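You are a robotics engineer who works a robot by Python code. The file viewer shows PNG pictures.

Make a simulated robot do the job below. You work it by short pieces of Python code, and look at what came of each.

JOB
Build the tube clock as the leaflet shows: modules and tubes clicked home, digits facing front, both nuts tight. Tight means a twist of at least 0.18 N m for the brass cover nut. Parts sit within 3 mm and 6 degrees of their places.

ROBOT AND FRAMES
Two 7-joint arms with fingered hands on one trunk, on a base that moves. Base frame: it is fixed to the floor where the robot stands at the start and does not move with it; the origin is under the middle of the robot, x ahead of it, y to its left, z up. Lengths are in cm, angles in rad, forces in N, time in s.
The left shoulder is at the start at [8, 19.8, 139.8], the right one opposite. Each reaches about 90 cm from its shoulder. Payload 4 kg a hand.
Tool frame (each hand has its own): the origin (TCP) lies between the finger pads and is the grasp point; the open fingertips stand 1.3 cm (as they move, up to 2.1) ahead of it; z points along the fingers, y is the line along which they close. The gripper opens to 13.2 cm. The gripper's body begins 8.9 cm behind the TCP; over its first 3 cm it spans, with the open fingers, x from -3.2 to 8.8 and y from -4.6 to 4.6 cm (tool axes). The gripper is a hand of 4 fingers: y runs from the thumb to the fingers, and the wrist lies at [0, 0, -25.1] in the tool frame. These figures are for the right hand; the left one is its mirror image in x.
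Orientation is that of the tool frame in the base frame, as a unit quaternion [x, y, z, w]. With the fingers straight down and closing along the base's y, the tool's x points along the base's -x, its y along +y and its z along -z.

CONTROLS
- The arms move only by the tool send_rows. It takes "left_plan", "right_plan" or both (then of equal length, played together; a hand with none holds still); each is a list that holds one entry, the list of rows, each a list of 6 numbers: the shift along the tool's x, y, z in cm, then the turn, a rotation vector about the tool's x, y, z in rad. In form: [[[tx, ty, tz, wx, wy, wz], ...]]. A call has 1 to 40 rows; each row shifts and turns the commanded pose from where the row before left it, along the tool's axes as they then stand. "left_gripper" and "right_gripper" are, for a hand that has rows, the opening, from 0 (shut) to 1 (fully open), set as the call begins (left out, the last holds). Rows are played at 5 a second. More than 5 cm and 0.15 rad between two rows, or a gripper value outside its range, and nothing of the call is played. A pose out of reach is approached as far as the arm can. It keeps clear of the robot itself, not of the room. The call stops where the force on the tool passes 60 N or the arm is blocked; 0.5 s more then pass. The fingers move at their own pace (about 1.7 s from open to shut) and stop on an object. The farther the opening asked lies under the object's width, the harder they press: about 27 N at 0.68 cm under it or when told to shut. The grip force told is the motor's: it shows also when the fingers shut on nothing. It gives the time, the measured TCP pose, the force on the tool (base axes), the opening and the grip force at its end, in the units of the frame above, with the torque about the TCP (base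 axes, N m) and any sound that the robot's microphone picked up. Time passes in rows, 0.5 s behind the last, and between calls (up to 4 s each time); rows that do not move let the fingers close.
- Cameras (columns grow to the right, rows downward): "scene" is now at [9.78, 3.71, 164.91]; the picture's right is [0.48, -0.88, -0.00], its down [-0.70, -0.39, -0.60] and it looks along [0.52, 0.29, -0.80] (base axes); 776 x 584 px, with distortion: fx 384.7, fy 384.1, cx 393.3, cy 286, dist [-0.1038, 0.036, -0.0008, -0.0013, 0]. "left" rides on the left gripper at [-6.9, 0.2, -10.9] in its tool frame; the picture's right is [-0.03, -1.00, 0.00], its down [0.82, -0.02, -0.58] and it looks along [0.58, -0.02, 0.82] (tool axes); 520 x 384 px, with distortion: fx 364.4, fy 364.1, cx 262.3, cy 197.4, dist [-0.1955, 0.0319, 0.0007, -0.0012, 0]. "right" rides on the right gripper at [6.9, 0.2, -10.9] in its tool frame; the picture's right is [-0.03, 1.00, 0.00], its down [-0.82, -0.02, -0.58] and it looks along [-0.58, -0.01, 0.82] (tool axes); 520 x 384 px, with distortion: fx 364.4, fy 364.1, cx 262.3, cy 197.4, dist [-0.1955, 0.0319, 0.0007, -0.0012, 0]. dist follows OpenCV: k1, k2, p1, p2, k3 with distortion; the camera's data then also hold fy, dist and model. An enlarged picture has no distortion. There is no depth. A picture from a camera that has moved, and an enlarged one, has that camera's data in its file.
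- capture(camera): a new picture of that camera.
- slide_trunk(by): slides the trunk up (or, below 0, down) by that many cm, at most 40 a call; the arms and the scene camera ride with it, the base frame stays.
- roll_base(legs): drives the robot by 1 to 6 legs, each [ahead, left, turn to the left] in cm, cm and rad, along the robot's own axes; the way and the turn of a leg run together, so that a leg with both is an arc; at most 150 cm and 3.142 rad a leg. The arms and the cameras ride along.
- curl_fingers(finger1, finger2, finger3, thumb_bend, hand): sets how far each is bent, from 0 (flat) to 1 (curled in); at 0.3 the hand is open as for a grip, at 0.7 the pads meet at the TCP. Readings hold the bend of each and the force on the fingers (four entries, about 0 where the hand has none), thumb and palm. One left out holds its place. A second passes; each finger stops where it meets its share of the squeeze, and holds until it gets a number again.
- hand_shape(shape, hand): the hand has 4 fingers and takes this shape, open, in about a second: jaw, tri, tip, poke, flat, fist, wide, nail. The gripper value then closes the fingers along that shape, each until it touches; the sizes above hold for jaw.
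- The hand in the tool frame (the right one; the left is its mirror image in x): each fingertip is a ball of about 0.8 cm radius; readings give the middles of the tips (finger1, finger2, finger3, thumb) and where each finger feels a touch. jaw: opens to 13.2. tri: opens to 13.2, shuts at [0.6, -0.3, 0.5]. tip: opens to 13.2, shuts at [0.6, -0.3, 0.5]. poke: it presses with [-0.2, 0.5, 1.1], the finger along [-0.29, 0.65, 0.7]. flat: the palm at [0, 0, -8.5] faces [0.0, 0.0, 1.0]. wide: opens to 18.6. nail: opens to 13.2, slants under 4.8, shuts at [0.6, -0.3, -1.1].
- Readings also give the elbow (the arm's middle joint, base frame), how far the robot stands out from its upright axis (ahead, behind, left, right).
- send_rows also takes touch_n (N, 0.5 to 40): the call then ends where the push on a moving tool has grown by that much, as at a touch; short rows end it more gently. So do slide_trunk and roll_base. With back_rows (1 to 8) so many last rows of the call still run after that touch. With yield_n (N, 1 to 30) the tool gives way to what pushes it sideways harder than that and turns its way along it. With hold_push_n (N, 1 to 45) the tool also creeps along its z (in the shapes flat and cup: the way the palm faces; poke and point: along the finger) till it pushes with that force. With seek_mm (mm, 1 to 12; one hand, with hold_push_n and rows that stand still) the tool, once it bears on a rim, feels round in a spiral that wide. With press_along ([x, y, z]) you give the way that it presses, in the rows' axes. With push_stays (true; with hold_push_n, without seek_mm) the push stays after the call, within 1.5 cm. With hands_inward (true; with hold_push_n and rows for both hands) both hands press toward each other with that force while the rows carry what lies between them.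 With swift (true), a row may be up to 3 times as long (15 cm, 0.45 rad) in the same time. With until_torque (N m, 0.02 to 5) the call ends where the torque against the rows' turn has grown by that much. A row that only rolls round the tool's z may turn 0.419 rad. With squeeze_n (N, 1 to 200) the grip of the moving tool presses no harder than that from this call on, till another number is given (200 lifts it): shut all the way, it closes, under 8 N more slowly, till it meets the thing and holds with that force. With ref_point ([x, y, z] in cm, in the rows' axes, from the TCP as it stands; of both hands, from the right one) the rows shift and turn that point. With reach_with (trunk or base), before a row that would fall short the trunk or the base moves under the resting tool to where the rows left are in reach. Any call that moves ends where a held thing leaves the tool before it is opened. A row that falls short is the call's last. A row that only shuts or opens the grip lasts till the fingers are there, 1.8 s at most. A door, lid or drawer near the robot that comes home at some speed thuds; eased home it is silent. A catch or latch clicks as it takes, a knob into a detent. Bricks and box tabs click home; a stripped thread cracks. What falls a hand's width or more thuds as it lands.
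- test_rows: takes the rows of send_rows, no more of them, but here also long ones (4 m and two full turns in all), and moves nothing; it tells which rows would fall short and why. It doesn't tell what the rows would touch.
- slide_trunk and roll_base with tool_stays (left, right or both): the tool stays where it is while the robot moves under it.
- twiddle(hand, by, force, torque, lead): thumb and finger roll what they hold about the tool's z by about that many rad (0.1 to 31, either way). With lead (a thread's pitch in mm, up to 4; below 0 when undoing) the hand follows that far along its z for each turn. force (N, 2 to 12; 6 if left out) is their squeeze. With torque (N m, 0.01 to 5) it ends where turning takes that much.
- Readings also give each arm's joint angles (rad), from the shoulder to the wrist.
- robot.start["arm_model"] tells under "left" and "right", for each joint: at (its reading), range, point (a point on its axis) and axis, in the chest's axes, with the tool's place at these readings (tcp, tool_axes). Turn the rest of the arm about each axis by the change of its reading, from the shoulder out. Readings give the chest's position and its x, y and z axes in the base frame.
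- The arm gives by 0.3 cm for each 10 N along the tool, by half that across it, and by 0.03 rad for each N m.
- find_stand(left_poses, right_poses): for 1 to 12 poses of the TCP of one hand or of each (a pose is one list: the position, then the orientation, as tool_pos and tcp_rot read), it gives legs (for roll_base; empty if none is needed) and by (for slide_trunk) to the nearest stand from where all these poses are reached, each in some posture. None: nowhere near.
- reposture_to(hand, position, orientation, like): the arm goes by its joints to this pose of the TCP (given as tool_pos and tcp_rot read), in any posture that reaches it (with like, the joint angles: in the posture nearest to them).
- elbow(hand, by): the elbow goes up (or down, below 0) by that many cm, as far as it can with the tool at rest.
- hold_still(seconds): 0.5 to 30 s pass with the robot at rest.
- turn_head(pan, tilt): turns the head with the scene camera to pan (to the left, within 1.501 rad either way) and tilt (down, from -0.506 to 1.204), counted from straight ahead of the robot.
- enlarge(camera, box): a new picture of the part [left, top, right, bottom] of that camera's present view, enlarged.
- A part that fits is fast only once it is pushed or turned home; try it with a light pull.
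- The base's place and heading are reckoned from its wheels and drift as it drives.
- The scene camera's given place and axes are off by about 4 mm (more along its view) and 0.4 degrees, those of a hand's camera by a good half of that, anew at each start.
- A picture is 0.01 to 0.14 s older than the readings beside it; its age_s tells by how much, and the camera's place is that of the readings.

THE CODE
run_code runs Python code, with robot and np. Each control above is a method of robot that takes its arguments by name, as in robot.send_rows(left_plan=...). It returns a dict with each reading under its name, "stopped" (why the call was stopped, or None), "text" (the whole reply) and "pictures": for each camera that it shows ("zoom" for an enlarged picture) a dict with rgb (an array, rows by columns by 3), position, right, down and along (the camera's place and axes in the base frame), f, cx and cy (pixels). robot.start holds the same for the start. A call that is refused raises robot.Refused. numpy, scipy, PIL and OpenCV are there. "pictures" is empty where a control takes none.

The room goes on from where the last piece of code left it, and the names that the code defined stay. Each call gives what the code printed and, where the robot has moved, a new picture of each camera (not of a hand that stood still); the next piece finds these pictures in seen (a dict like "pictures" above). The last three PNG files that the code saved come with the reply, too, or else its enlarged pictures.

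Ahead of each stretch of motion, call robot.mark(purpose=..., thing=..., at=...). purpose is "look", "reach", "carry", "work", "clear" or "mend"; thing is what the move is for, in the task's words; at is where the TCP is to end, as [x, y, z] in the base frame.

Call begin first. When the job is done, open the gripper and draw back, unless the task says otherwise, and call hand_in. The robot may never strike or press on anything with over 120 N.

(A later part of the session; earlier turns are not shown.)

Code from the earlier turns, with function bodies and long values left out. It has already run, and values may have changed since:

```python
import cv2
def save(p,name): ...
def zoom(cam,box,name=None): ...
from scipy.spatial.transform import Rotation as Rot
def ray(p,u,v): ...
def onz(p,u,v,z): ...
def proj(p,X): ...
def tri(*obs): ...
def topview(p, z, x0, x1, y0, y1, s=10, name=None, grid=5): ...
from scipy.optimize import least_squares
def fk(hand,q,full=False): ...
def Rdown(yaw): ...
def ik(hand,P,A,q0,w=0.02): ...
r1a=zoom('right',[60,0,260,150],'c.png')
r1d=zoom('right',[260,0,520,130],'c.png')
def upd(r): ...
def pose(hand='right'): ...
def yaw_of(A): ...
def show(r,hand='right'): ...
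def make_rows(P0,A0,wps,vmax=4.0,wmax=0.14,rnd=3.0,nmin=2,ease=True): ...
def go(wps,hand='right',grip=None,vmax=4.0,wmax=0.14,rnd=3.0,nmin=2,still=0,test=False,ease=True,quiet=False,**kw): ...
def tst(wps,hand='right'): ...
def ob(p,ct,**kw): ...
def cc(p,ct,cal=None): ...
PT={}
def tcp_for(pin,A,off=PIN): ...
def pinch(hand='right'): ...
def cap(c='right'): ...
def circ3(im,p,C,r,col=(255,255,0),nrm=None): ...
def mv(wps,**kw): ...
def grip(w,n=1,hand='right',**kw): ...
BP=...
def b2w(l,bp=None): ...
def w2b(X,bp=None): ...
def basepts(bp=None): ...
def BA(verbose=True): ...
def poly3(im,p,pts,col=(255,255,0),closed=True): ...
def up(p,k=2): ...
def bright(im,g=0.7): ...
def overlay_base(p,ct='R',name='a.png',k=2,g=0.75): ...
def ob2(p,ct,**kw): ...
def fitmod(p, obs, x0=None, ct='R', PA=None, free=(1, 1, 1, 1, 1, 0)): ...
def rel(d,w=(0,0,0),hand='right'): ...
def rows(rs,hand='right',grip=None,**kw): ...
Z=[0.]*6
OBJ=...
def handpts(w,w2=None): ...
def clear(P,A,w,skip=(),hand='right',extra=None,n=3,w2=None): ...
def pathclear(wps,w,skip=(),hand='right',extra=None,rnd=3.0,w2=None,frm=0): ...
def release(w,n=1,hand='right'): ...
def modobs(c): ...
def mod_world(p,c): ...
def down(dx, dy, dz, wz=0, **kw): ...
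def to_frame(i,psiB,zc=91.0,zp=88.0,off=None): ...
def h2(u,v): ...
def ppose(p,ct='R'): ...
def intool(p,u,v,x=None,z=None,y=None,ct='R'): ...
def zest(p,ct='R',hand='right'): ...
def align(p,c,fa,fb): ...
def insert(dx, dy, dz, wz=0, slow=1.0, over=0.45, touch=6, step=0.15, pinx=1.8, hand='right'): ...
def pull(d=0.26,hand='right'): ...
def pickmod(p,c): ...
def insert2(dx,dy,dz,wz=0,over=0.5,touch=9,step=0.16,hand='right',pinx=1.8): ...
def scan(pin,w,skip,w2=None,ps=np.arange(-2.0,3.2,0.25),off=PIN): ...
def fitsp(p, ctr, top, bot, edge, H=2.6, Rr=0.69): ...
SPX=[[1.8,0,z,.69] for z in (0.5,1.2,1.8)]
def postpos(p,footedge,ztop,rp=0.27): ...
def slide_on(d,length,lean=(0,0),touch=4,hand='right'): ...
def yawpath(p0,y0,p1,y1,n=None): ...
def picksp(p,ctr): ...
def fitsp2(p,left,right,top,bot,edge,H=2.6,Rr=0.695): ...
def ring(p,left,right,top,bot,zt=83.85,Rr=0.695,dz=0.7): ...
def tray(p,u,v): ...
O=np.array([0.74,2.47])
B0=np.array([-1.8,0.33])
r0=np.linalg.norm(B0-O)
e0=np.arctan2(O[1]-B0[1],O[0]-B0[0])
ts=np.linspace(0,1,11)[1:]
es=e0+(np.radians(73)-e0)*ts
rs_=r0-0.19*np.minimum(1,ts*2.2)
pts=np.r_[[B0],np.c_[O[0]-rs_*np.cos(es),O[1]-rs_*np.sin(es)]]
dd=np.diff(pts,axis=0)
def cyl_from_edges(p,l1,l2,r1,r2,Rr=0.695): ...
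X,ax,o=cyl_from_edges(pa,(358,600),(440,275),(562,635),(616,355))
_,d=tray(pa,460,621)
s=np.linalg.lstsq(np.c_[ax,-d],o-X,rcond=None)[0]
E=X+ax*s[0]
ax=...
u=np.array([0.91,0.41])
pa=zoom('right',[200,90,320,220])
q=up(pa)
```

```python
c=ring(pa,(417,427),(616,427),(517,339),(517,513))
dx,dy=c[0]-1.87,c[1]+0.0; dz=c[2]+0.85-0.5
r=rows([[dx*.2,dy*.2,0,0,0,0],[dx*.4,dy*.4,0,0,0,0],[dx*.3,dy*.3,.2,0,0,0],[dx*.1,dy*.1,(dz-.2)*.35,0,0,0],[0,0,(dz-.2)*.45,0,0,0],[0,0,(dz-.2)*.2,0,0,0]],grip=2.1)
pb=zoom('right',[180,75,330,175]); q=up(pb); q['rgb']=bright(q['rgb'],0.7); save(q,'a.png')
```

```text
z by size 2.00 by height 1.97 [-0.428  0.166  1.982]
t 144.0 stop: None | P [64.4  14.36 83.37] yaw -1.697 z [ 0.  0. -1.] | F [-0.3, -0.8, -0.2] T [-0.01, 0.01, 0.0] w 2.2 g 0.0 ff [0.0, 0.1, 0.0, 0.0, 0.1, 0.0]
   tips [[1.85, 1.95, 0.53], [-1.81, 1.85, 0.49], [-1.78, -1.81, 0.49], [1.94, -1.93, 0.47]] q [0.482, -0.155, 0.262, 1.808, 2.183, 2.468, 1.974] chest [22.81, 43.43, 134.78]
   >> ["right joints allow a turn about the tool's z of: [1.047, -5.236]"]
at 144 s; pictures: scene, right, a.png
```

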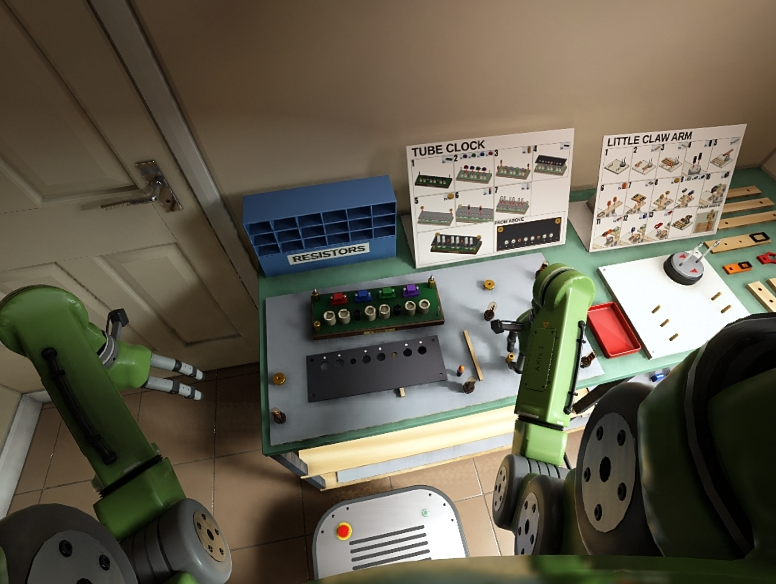

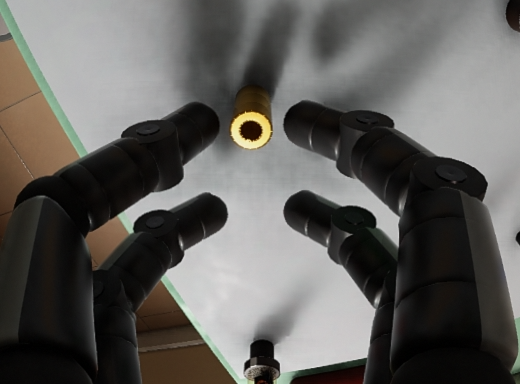

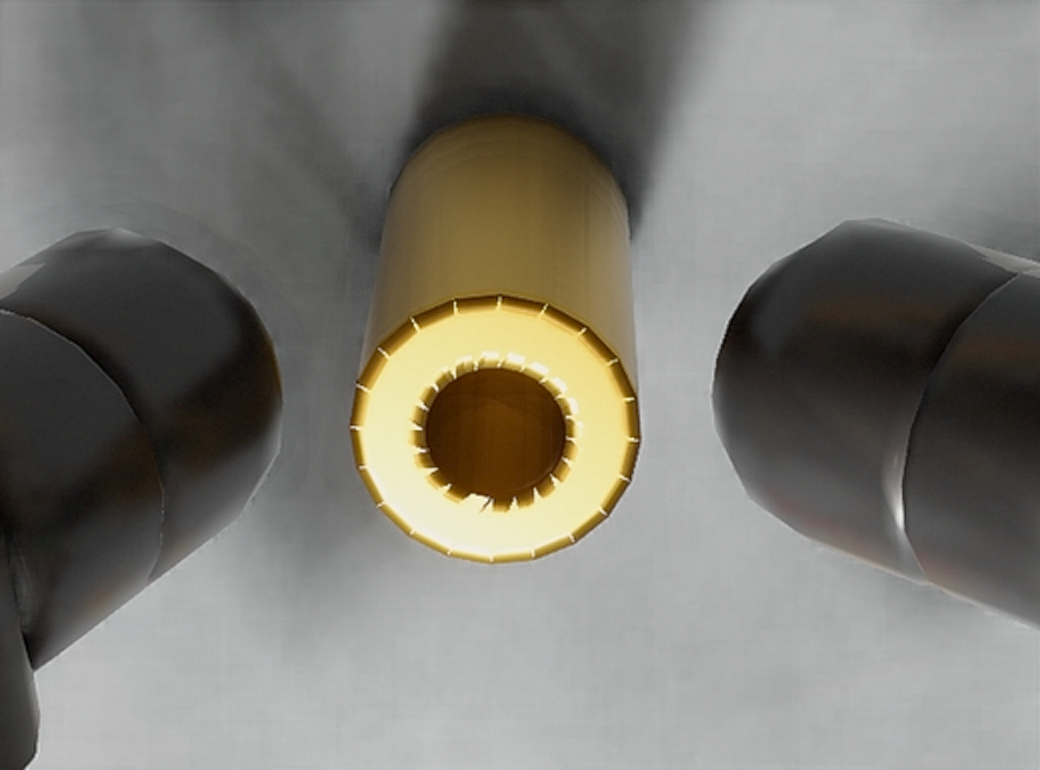

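```python
c=ring(pb,(350,429),(641,429),(496,294),(495,564))
print('bottom',intool(pb,*h2(509,114),z=c[2]+2.6)-[.695,0,0])
print(intool(pb,*h2(117,394),z=0.5),intool(pb,*h2(877,384),z=0.5))
```

```text
z by size -0.11 by height -0.37 [ 1.964 -0.001 -0.242]
bottom [1.954 0.034 2.358]
[ 1.892 -1.92   0.5  ] [1.839 1.878 0.5  ]
at 144 s; pictures: none, as the robot has not moved
```

```python
r=rows([[0.08,0.0,0,0,0,0]])
pb=zoom('right',[180,75,330,175])
m=(pb['rgb'][...,0]>235)&(pb['rgb'][...,1]>190); ys,xs=np.nonzero(m); print((xs.min()+xs.max()),(ys.min()+ys.max()))
q=up(pb); q['rgb']=bright(q['rgb'],0.7); save(q,'a.png')
```

```text
t 144.4 stop: None | P [64.39 14.38 83.33] yaw -1.697 z [ 0.001 -0.002 -1.   ] | F [0.1, 0.6, 0.0] T [0.0, -0.03, 0.01] w 2.2 g 0.1 ff [0.1, 0.1, 0.1, 0.1, 0.0, 0.0]
   tips [[1.85, 1.95, 0.53], [-1.81, 1.85, 0.49], [-1.78, -1.81, 0.49], [1.94, -1.93, 0.47]] q [0.48, -0.157, 0.26, 1.81, 2.185, 2.464, 1.979] chest [22.81, 43.44, 134.78]
   >> ["right joints allow a turn about the tool's z of: [1.047, -5.236]"]
492 445
at 144 s; pictures: scene, a.png
```

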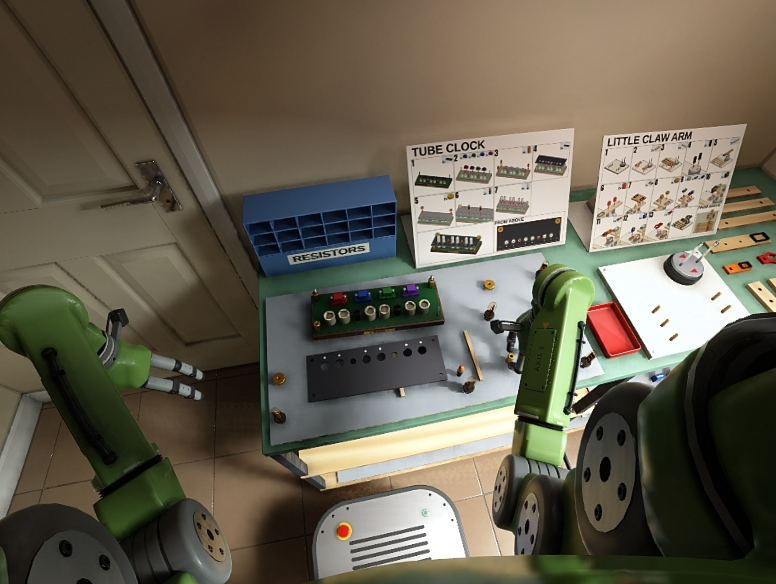

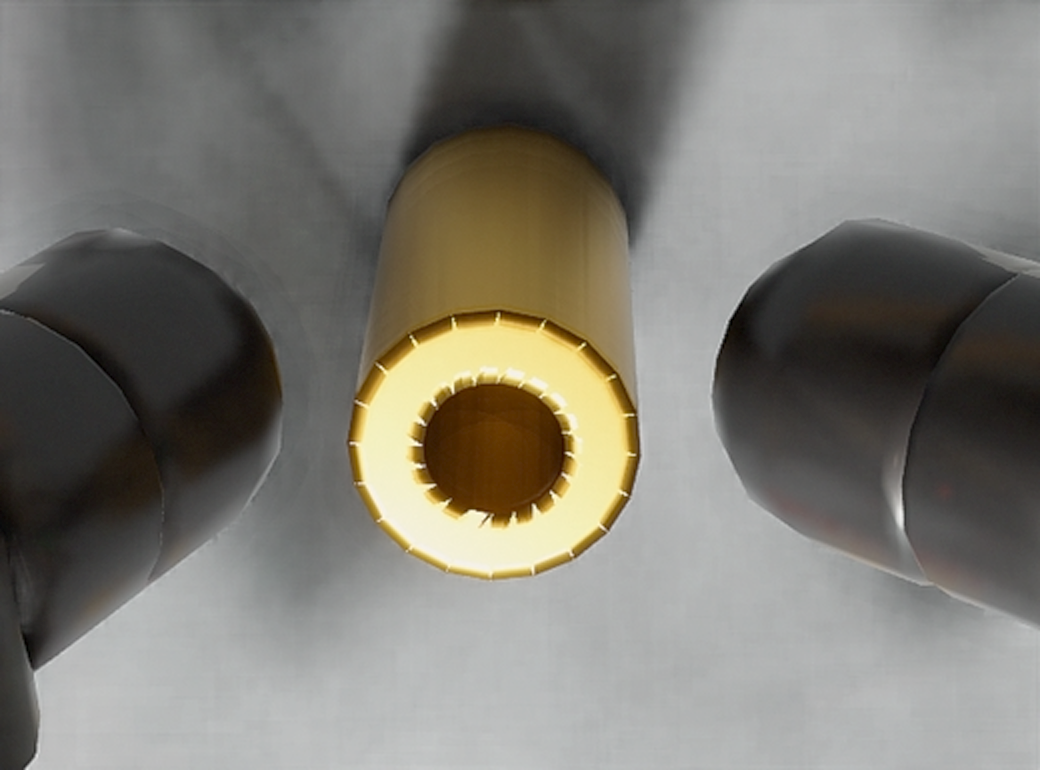

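```python
r=grip(0.4,squeeze_n=5)
pc=zoom('right',[180,75,330,175]); q=up(pc); q['rgb']=bright(q['rgb'],0.7); save(q,'a.png')
```

```text
t 145.5 stop: None | P [64.39 14.37 83.32] yaw -1.697 z [ 0.001 -0.002 -1.   ] | F [-0.3, -0.9, -0.3] T [0.0, 0.0, -0.02] w 0.92 g 5.1 ff [4.3, 0.1, 0.0, 0.0, 4.5, 0.0]
   tips [[1.82, 1.3, 0.54], [-1.84, 0.67, 0.26], [-1.8, -0.87, 0.31], [1.84, -1.19, 0.51]] q [0.48, -0.157, 0.26, 1.81, 2.185, 2.464, 1.979] chest [22.82, 43.43, 134.78]
   >> ['right_touch: [[1.83, 0.67, 0.47], -, -, [1.94, -0.67, 0.55]]', "right joints allow a turn about the tool's z of: [1.047, -5.236]"]
at 146 s; pictures: scene, right, a.png
```

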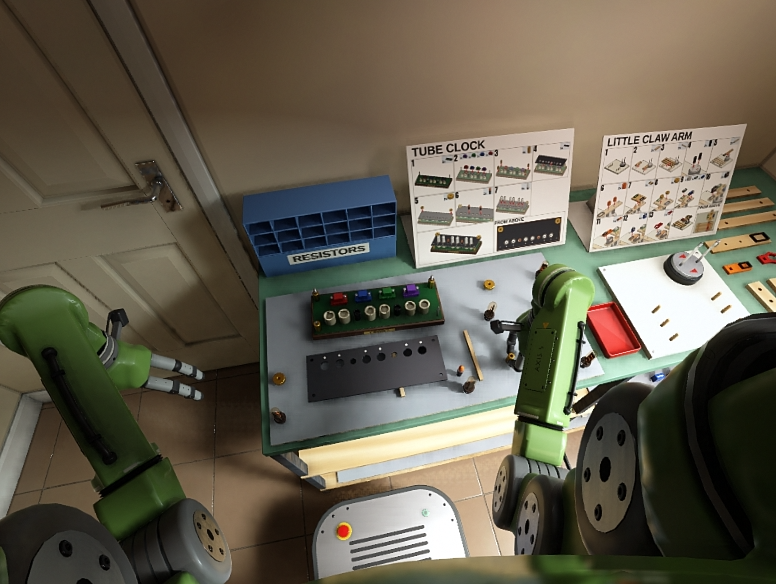

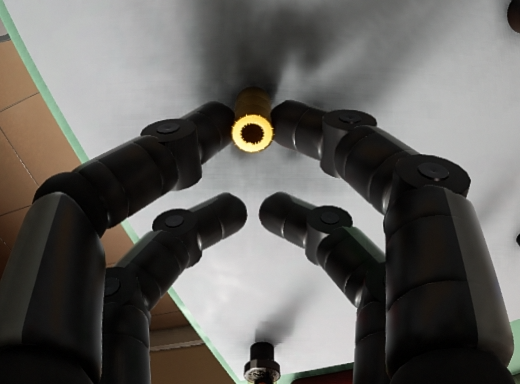

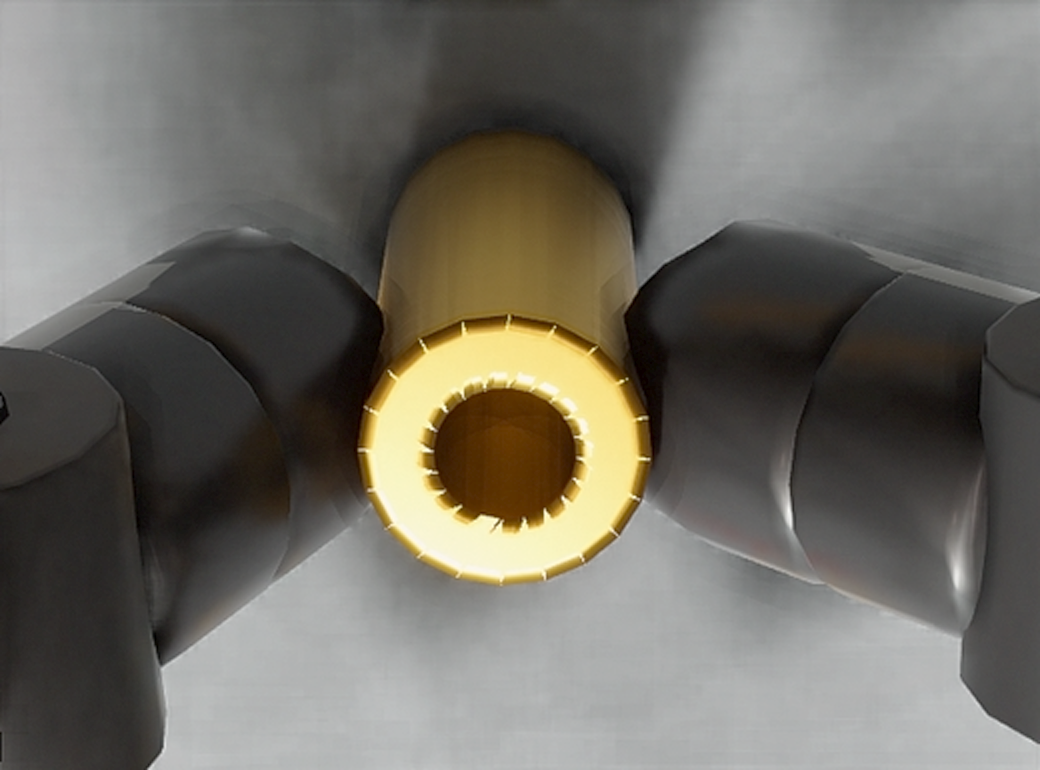

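```python
OBJ.pop('sp1')
psi=-1.85; T=OBJ['FR'][:2]; OFF=np.array([1.85,0.06,.5]); zp=BP['zF']+0.8+1.85
P,A=pose()
W=[(np.r_[P[:2],91.3],A),(tcp_for([T[0],T[1],90.9],psi,OFF),psi),(tcp_for([T[0],T[1],zp],psi,OFF),psi)]
print(pathclear(W,1.0,extra=SPX,w2=-.4),tst(W),tst(W+[(tcp_for([T[0],T[1],85.3],psi,OFF),psi)]))
robot.mark(purpose='carry',thing='spacer',at=tcp_for([T[0],T[1],85.3],psi,OFF).tolist())
r=mv(W,vmax=3.5); print(pinch())
pd=zoom('right',[200,55,310,172]); q=up(pd); q['rgb']=bright(q['rgb'],0.55); save(q,'a.png')
```

```text
[(0.66, 'FR'), (2.58, 's8'), (3.72, 'T3'), (4.98, 's7')] ('every row is in reach', 9) ('every row is in reach', 10)
t 148.2 stop: None | P [75.5  29.2  90.29] yaw -1.847 z [ 0.     0.003 -1.   ] | F [0.0, -0.3, -0.4] T [-0.01, 0.0, 0.01] w 0.82 g 4.9 ff [5.2, 0.0, 0.0, 0.0, 5.1, 0.1]
   tips [[1.82, 1.3, 0.54], [-1.82, 0.6, 0.3], [-1.8, -0.8, 0.32], [1.79, -1.17, 0.53]] q [0.051, 0.108, 0.394, 1.536, 1.934, 2.772, 2.304] chest [22.85, 43.46, 134.78]
   >> ['right_touch: [[1.82, 0.66, 0.58], -, -, [1.75, -0.64, 0.45]]', "right joints allow a turn about the tool's z of: [0.698, -5.76]"]
[75.992 30.933 89.795]
at 148 s; pictures: scene, right, a.png
```

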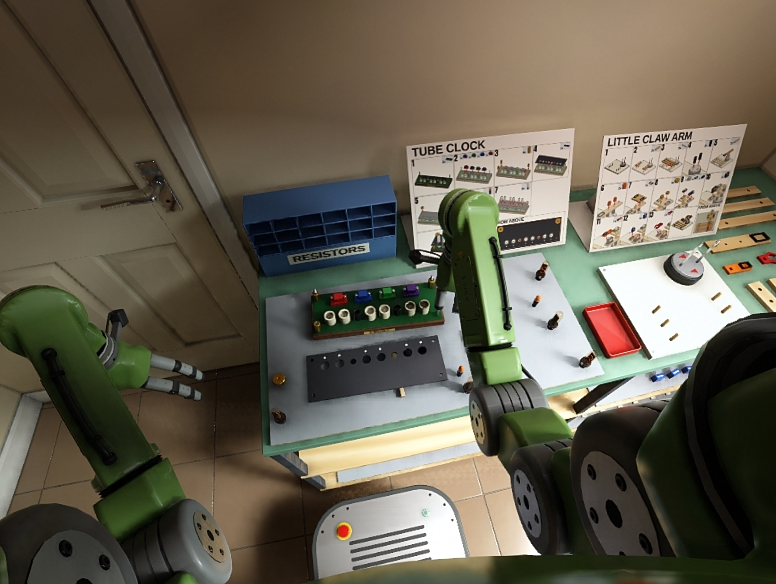

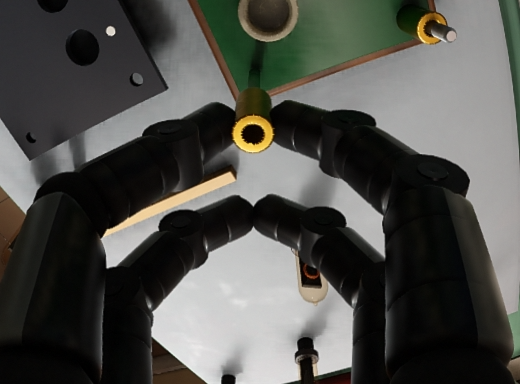

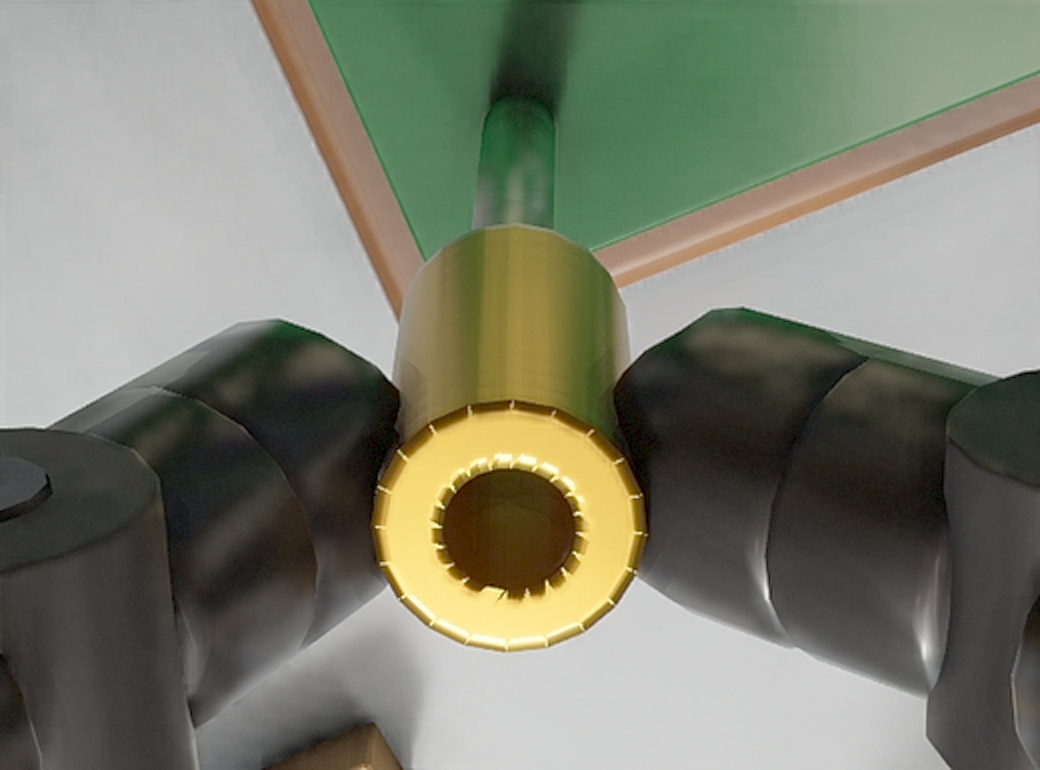

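```python
c,e=fitsp2(pd,(373,526),(648,526),(510,400),(510,652),(514,224))
t=postpos(pd,(520,97),BP['zF'])
d=t-e; print(d)
assert np.abs(d[:2]).max()<0.3
r=slide_on(d*[.85,.85,1],BP['zF']-BP['zb'],lean=(e-c)[:2]*0.6,touch=3.5)
ph=zoom('right',[190,30,320,200],'a.png')
```

```text
top [ 1.856  0.065 -0.288] bottom [1.875 0.059 2.312] len 1.3869057724249414
foot [ 1.773 -0.012  6.926] top [ 1.786 -0.013  3.335]
[-0.089 -0.072  1.024]
t 152.2 stop: stopped in row 18 (right hand): the force on the tool changed by as much as was asked; the commanded pose now lies on the row's line, as far along as the tool got | P [75.37 29.35 85.86] yaw -1.847 z [ 0.002  0.004 -1.   ] | F [0.7, -2.1, 1.0] T [0.02, 0.0, -0.04] w 0.76 g 4.8 ff [5.6, 0.1, 0.0, 0.1, 5.0, 0.1]
   tips [[1.82, 1.3, 0.54], [-1.82, 0.6, 0.3], [-1.8, -0.8, 0.32], [1.92, -1.2, 0.62]] q [0.049, 0.161, 0.199, 1.571, 2.164, 2.498, 2.534] chest [22.87, 43.47, 134.78]
   >> ['right_touch: [[1.95, 0.71, 0.5], -, -, [1.9, -0.61, 0.59]]', "right joints allow a turn about the tool's z of: [0.349, -5.76]", "stopped in row 18 (right hand): the force on the tool changed by as much as was asked; the commanded pose now lies on the row's line, as far along as the tool got"]
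at 152 s; pictures: scene, right, a.png
```

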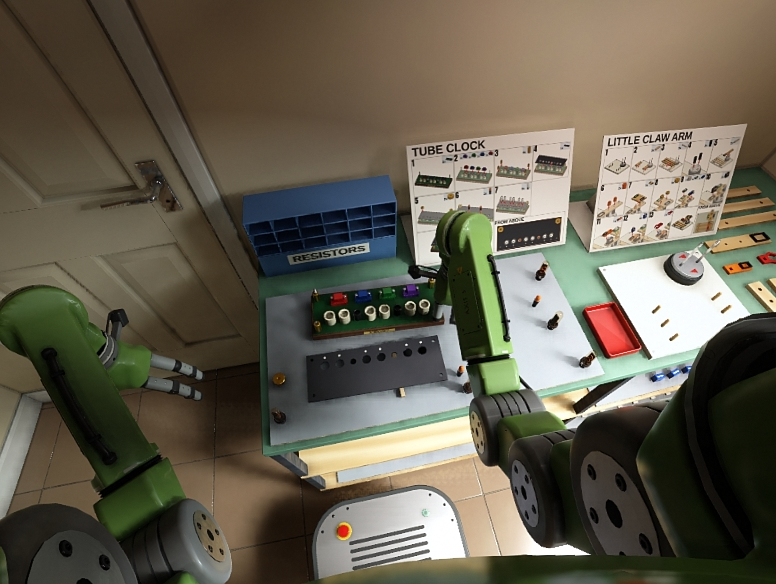

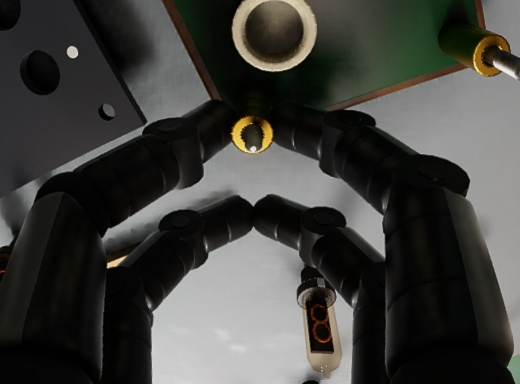

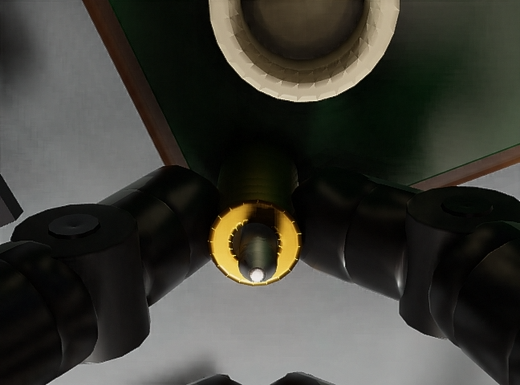

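```python
ca=zoom('scene',[298,338,388,410]); cb=zoom('scene',[368,328,458,402])
for q,n in ((ca,'a.png'),(cb,'b.png')):
    z=dict(q); z['rgb']=bright(q['rgb'],0.65); save(z,n)
cr=zoom('right',[0,20,170,200]); z=up(cr); z['rgb']=bright(z['rgb'],0.6); save(z,'c.png')
for k in ('d1','d2','d4','d5','d7','d8'): print(k,PT[k])
```

```text
d1 [67.597 56.458 81.718]
d2 [67.901 53.262 81.913]
d4 [68.458 47.486 82.196]
d5 [68.76  44.303 82.359]
d7 [69.329 38.53  82.647]
d8 [69.628 35.357 82.784]
at 152 s; pictures: a.png, b.png, c.png
```

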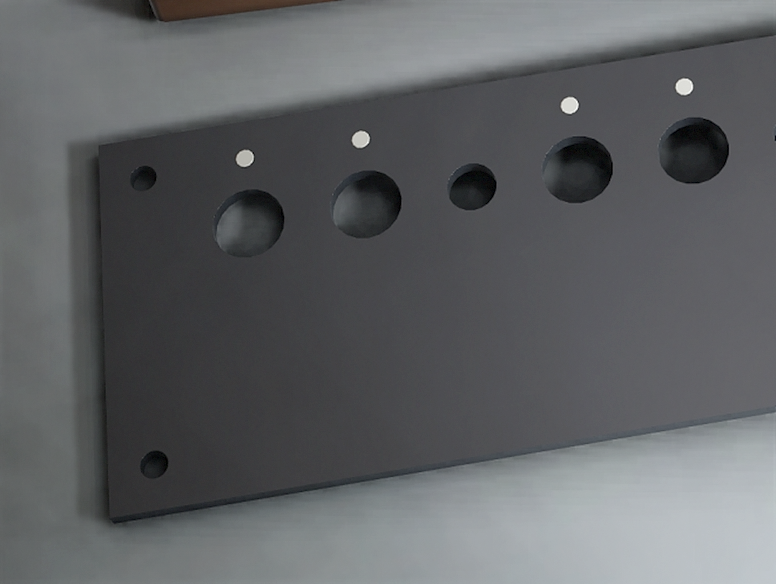

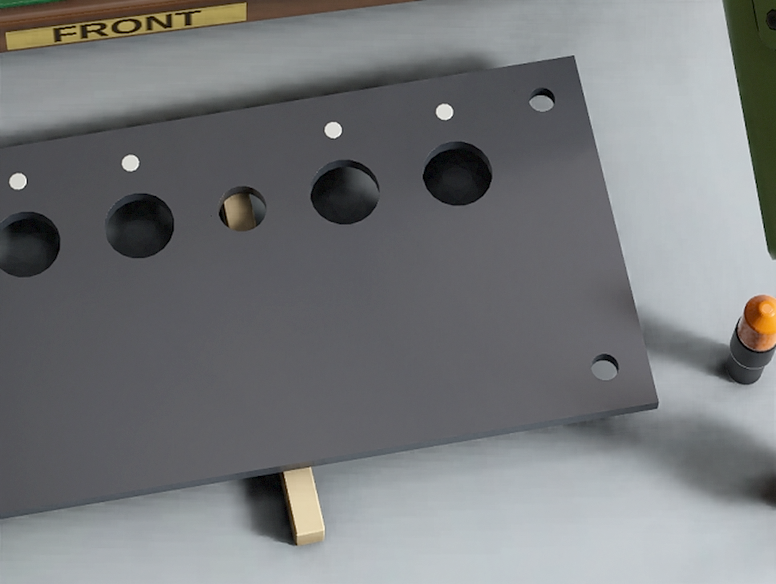

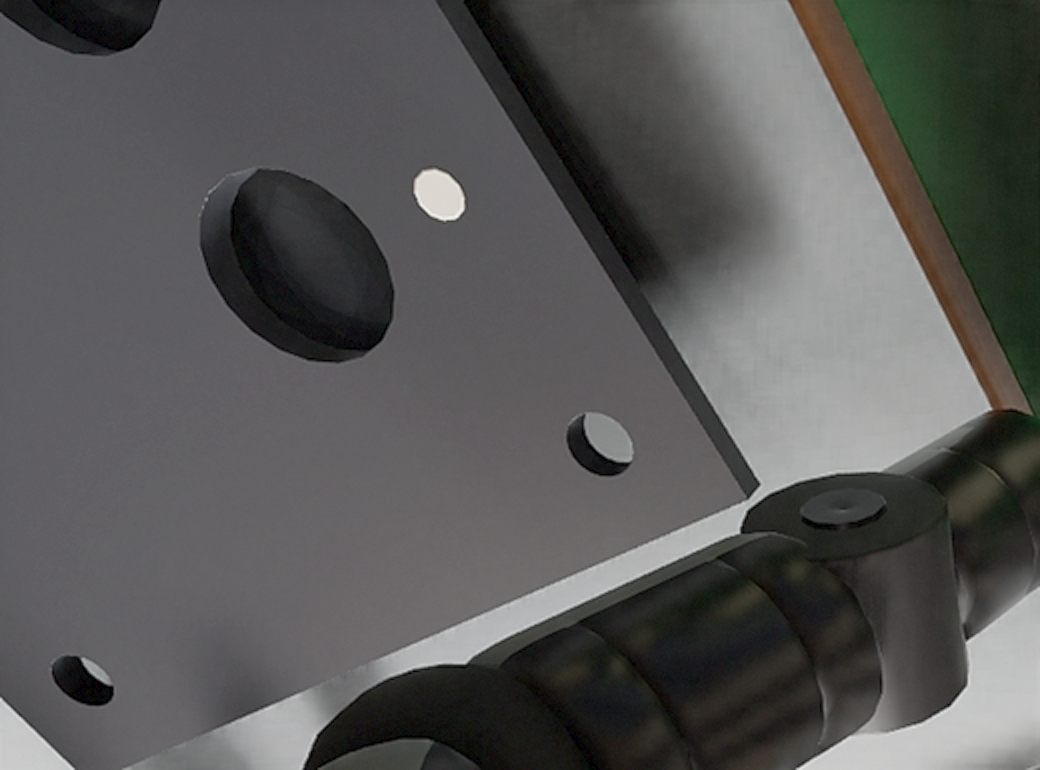

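```python
ob(ca,'S',d1=(245,158),d2=(361,139.5),d4=(569.5,105),d5=(684,87),hFL=(144,178.5),hNL=(154,464.5))
ob(cb,'S',d7=(333,130),d8=(444.5,112),hFR=(541.5,100),hNR=(605,367),cFR=(574,56))
ob2(cr,'R',d8=(440,195),hFR=(600,443),hNR=(83,680),cFR=(748,498))
ob(r1a,'R',hFR=(133.5,158),cFR=(108,192)); ob(r1d,'R',hFL=(256,156))
BA()
D=np.array([PT[k] for k in ('d1','d2','d4','d5','d7','d8','hFR','hNR','hFL','cFR')]); print(D)
pl=np.linalg.lstsq(np.c_[D[:8,:2]-[65,46],np.ones(8)],D[:8,2],rcond=None)[0]; print('plane',pl)
def onpl(p,u,v,pl,off=0):
    z=pl[2]
    for _ in range(6): X=onz(p,u,v,z); z=pl[0]*(X[0]-65)+pl[1]*(X[1]-46)+pl[2]+off
    return X
a_=cc(ca,'S');b_=cc(cb,'S')
CV={k:onpl(p,*uv,pl) for k,p,uv in [('cFL',a_,(99,145)),('cNL',a_,(109,517)),('cFR',b_,(574,56)),('cNR',b_,(658,403)),('hFL',a_,(144,178.5)),('hNL',a_,(154,464.5)),('hFR',b_,(541.5,100)),('hNR',b_,(605,367)),('t1',a_,(249.5,223)),('t8',b_,(457.5,173.5))]}
for k,v in CV.items(): print(k,v)
n=np.linalg.norm
print('len',n(CV['cFL']-CV['cFR']),n(CV['cNL']-CV['cNR']),'wid',n(CV['cFL']-CV['cNL']),n(CV['cFR']-CV['cNR']),'holes',n(CV['hFL']-CV['hFR']),n(CV['hNL']-CV['hNR']),n(CV['hFL']-CV['hNL']),n(CV['hFR']-CV['hNR']))
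C0=np.mean([CV[k] for k in ('cFL','cNL','cFR','cNR')],0); H0=np.mean([CV[k] for k in ('hFL','hNL','hFR','hNR')],0); print(C0,H0)
dv=CV['cFL']+CV['cNL']-CV['cFR']-CV['cNR']; print('heading',np.arctan2(-dv[0],dv[1]),'slope',dv[2]/n(dv))
c_=cc(cr,'R')
print('hole dia',n(onpl(c_,*h2(566,440),pl)-onpl(c_,*h2(635,448),pl)),n(onpl(a_,131,179,pl)-onpl(a_,157,178,pl)),n(onpl(a_,140,465,pl)-onpl(a_,168,464,pl)),'big',n(onpl(a_,214,226,pl)-onpl(a_,285,220,pl)),'small',n(onpl(a_,447,189,pl)-onpl(a_,497,185,pl)))
X=onpl(c_,*h2(748,498),pl); o,d=ray(c_,*h2(760,484)); s=((X-o)[:2]@d[:2])/(d[:2]@d[:2]); print('thickness',X[2]-(o+s*d)[2])
```

```text
rms 0.7293125114649434 bad [('s2', 'R', array([ 3.4, -1. ])), ('FRf', 'S', array([-0.8, -3.1]))] fix [ 0.4  1.   0.2  0.8  0.1 -0.5  0.4 -0.9]
R [0.3167, 0.0485, 0.0259, 0.0019, -0.0012, 0.0009] sd [0.0359, 0.0384, 0.0618, 0.0018, 0.0018, 0.0018]
S [0.1634, 0.0317, 0.2316, 0.0049, -0.0001, 0.0014] sd [0.2055, 0.2383, 0.1517, 0.0027, 0.0023, 0.0017]
{'x0': 76.581, 'y0': 44.554, 'th': 0.081, 'zs': 85.944, 'zb': 83.415, 'zf': 84.23, 'a': 1.597, 'b': 4.486, 'c': 7.385, 'd': 10.593, 'fx': 4.862, 'fp': 5.569, 'fl': 1.735, 'fw': 1.028, 'pb': 6.136, 'pf': -1.868, 'py': 13.379, 'zB': 87.892, 'zF': 87.006, 'zk': 85.941} sd [0.033 0.03  0.002 0.079 0.093 0.083]
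view offsets [((np.float64(61.0), np.float64(4.7), np.float64(94.4)), [-0.07, 0.0, -0.01]), ((np.float64(61.1), np.float64(4.6), np.float64(97.4)), [0.08, -0.01, 0.05]), ((np.float64(61.8), np.float64(45.4), np.float64(113.1)), [-0.01, -0.08, -0.01]), ((np.float64(80.8), np.float64(48.2), np.float64(98.2)), [0.05, -0.07, 0.06]), ((np.float64(82.1), np.float64(37.2), np.float64(99.4)), [-0.08, -0.01, -0.0]), ((np.float64(82.4), np.float64(31.8), np.float64(99.4)), [0.0, 0.1, -0.06])]
[[67.586 56.453 81.769]
 [67.897 53.27  81.911]
 [68.461 47.508 82.191]
 [68.759 44.33  82.343]
 [69.323 38.553 82.633]
 [69.611 35.379 82.809]
 [69.785 32.608 82.893]
 [61.828 31.814 82.913]
 [67.225 59.216 81.589]
 [71.09  31.527 82.959]]
plane [ 0.005 -0.048 82.25 ]
cFL [68.321 60.488 81.573]
cNL [57.99  59.504 81.568]
cFR [71.1   31.491 82.975]
cNR [60.756 30.499 82.971]
hFL [67.235 59.175 81.631]
hNL [59.273 58.422 81.627]
hFR [69.803 32.569 82.917]
hNR [61.852 31.773 82.915]
t1 [65.72  56.213 81.765]
t8 [67.749 35.156 82.783]
len 29.163615960545783 29.17076262215177 wid 10.378091079530337 10.391575858471915 holes 26.76061680046604 26.803939115921782 7.997065314100224 7.990712491870677
[64.542 45.495 82.272] [64.541 45.485 82.272]
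heading 0.09531266047979839 slope -0.048073894986093074
hole dia 0.7682016422379147 0.717129195539032 0.7309564141385186 big 1.930789575919583 small 1.363991159278759
thickness 0.4410328704016422
at 152 s; pictures: none, as the robot has not moved
```

```python
OBJ['FRs']=(*OBJ['FR'][:2],.7,86.05)
hc=0.0953; psi=hc-np.pi/2
ey=np.array([-np.sin(hc),np.cos(hc),-0.048]);ey/=n(ey); ex=np.array([np.cos(hc),np.sin(hc),0])
AC=np.c_[ey,ex,np.cross(ey,ex)]; print(AC,Rdown(psi))
P,A=pose()
robot.mark(purpose='clear',thing='spacer',at=(P+[0,0,4.6]).tolist())
r=rows([Z,[0,0,-1.0,0,0,0],[0,0,-2.0,0,0,0],[0,0,-1.6,0,0,0]],grip=2.3)
robot.mark(purpose='reach',thing='cover',at=[C0[0],C0[1],82.55])
top=np.r_[C0[:2],82.08]
W=[(top-AC[:,2]*8.5,AC),(top-AC[:,2]*3.0,AC)]
print(pathclear(W,11.4),tst(W))
r=mv(W,grip=11.4,vmax=3.0,rnd=3.0)
pa=cap(); q=up(pa); q['rgb']=bright(q['rgb'],0.6); save(q,'a.png')
sb=zoom('scene',[300,275,450,345]); overlay_base(sb,'S','b.png',k=1)
```

```text
[[-0.095  0.995  0.005]
 [ 0.994  0.095 -0.048]
 [-0.048  0.    -0.999]] [[-0.095  0.995  0.   ]
 [ 0.995  0.095  0.   ]
 [ 0.     0.    -1.   ]]
t 154.5 stop: None | P [75.15 29.31 90.28] yaw -1.847 z [ 0.002  0.004 -1.   ] | F [-0.4, 0.5, -0.6] T [0.03, -0.03, -0.02] w 2.43 g 0.1 ff [0.0, 0.0, 0.0, 0.1, 0.0, 0.1]
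   tips [[1.73, 1.89, 0.59], [-1.83, 1.87, 0.46], [-1.78, -2.05, 0.49], [1.81, -2.01, 0.47]] q [0.047, 0.101, 0.387, 1.553, 1.923, 2.784, 2.297] chest [22.86, 43.48, 134.78]
   >> ["right joints allow a turn about the tool's z of: [0.698, -5.76]"]
[(2.34, 'BR'), (2.5, 's4'), (2.63, 'FR'), (2.79, 's5')] ('every row is in reach', 8)
t 157.4 stop: None | P [64.71 45.69 85.04] yaw -1.480 z [ 0.005 -0.051 -0.999] | F [-0.3, -0.4, 0.3] T [-0.03, 0.01, -0.04] w 11.32 g 0.1 ff [0.0, 0.0, 0.0, 0.1, 0.0, 0.1]
   tips [[1.74, 6.44, 0.65], [-1.77, 6.41, 0.61], [-1.83, -6.44, 0.54], [1.79, -6.45, 0.54]] q [-0.468, 0.021, 0.236, 1.684, 2.049, 2.576, 2.604] chest [22.93, 43.52, 134.72]
   >> ["right joints allow a turn about the tool's z of: [0.349, -5.934]"]
at 157 s; pictures: scene, right, a.png, b.png
```

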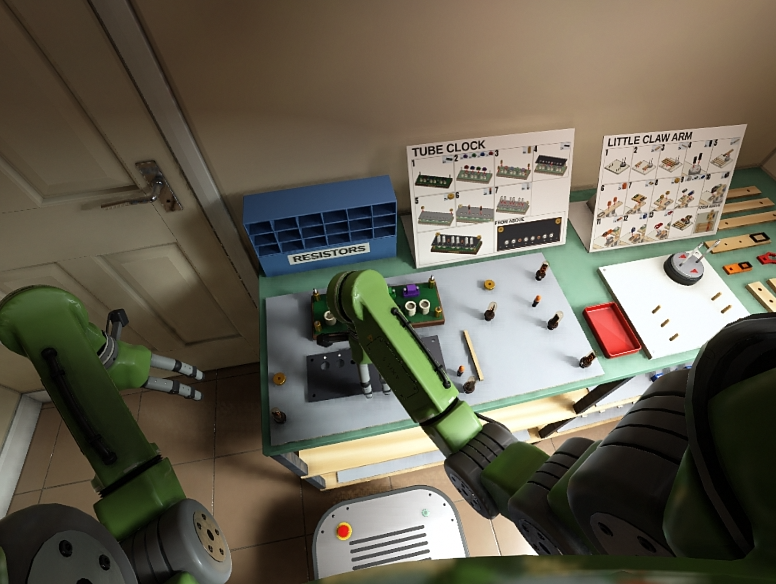

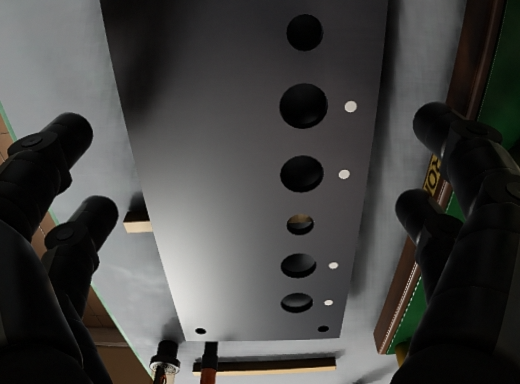

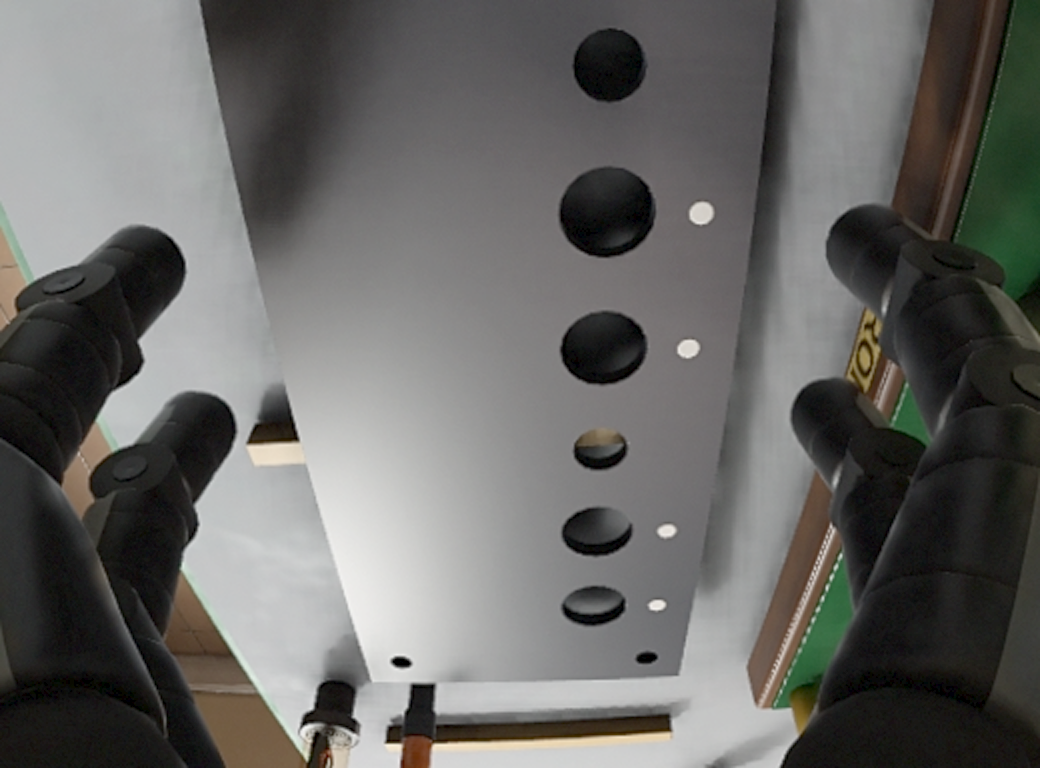

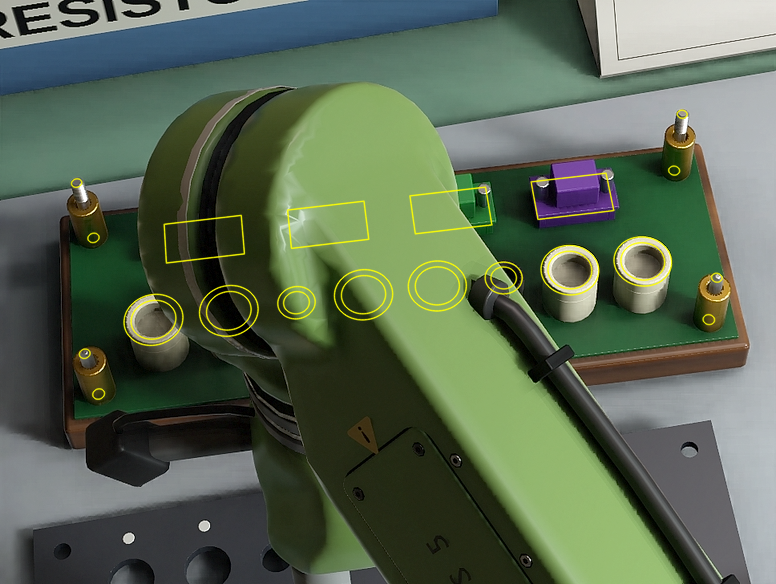

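```python
CM=dict(d4=(-1.88,-1.597),d5=(-1.88,1.597),d7=(-1.88,7.385),d8=(-1.88,10.593),hF=(-1.868,13.385),hB=(6.132,13.385),cF=(-3.06,14.585),cB=(7.325,14.585))
def cv2t(l): return np.array([-l[1],-(l[0]-2.132),l[2] if len(l)>2 else 0.])
def blob(p,uv,rad,dark=False):
    g=cv2.cvtColor(p['rgb'],cv2.COLOR_RGB2GRAY).astype(float); u,v=map(int,np.round(uv)); x0,y0=max(u-rad,0),max(v-rad,0)
    w=g[y0:v+rad+1,x0:u+rad+1]; bg=np.median(np.r_[w[0],w[-1],w[:,0],w[:,-1]]); w=(bg-w) if dark else (w-bg)
    m=np.clip((w/np.percentile(w,99)-0.25)/0.5,0,1); yy,xx=np.mgrid[:w.shape[0],:w.shape[1]]
    return (m*xx).sum()/m.sum()+x0,(m*yy).sum()/m.sum()+y0
def edgept(p,uv,rad=8):
    g=cv2.cvtColor(p['rgb'],cv2.COLOR_RGB2GRAY).astype(float); u,v=map(int,np.round(uv)); s=g[v-1:v+2,u-rad:u+rad+1].mean(0); d=np.abs(np.diff(s)); i=np.argmax(d); j=slice(max(i-1,0),i+2)
    return u-rad+(d[j]*np.arange(len(d))[j]).sum()/d[j].sum()+.5,v
def fitcover(pts,edges,x0=(0,0,2.8,0,0,0)):
    def T(x,l): return x[:3]+Rot.from_rotvec(x[3:]).as_matrix()@cv2t(l)
    def f(x):
        e=[]
        for p,k,uv in pts:
            P,A=ppose(p); e+=list((proj(cc(p,'R'),P+A@T(x,CM[k] if isinstance(k,str) else k))-uv)/p['f']*364)
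        for p,lx,uv in edges:
            o,d=tray(p,uv[0]*2+.5,uv[1]*2+.5); a=T(x,(lx,0));b=T(x,(lx,10)); nn=np.cross(a-o,b-o);nn/=np.linalg.norm(nn); e.append(d@nn*364)
        return np.array(e)
    s=least_squares(f,np.array(x0,float)); print(s.x,np.round(s.fun,1)); return s.x
pts=[(pa,'d4',blob(pa,(350.5,106),10)),(pa,'d5',blob(pa,(344,174),10)),(pa,'d7',blob(pa,(333,265),8)),(pa,'d8',blob(pa,(328,302),8)),(pa,'hF',blob(pa,(323,328.5),8,True)),(pa,'hB',blob(pa,(200.5,330.5),8,True))]
edges=[(pa,7.325,edgept(pa,uv)) for uv in [(103,10),(120,100),(140,185),(160,260)]]+[(pa,-3.06,edgept(pa,uv)) for uv in [(386,10),(378,100),(367,180),(345,315)]]
print(pts[0][2],[e[2] for e in edges])
x=fitcover(pts,edges)
```

```text
(np.float64(350.20399142780605), np.float64(106.15617465845165)) [(np.float64(101.02982456140352), 10), (np.float64(119.50751879699249), 100), (np.float64(140.55555555555554), 185), (np.float64(160.83183856502242), 260), (np.float64(386.85616438356163), 10), (np.float64(377.3152173913044), 100), (np.float64(366.6025641025641), 180), (np.float64(343.4132075471698), 315)]
[-0.069 -0.178  2.841  0.003  0.006 -0.005] [-1.2 -0.1 -1.1 -0.3 -0.8 -0.3 -0.9 -0.2  0.5  0.1  0.5  0.6  0.   0.1 -0.1  0.3  0.8  0.9  0.7  0.5]
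at 157 s; pictures: none, as the robot has not moved
```

```python
r=rows([[-.04,-.1,.4,0.0015,0.003,-.003],[-.03,-.08,.5,0.0015,0.003,-.002],[0,0,.5,0,0,0],[0,0,.45,0,0,0],[0,0,.25,0,0,0]]+[[0,0,.1,0,0,0]]*7,touch_n=2.5)
pb=cap(); q=up(pb); q['rgb']=bright(q['rgb'],0.6); save(q,'a.png')
```

```text
t 160.1 stop: None | P [64.46 45.42 82.39] yaw -1.475 z [-0.001 -0.045 -0.999] | F [-0.3, 0.4, 0.5] T [0.01, -0.05, -0.01] w 11.32 g 0.1 ff [0.7, 0.1, 0.0, 0.1, 0.0, 0.0]
   tips [[1.74, 6.44, 0.65], [-1.77, 6.41, 0.61], [-1.83, -6.44, 0.54], [1.79, -6.45, 0.54]] q [-0.461, 0.037, 0.157, 1.672, 2.173, 2.424, 2.712] chest [22.92, 43.52, 134.73]
   >> ['right_touch: [[2.27, 7.0, 1.3], -, -, -]', "right joints allow a turn about the tool's z of: [0.175, -5.934]"]
at 160 s; pictures: scene, right, a.png
```

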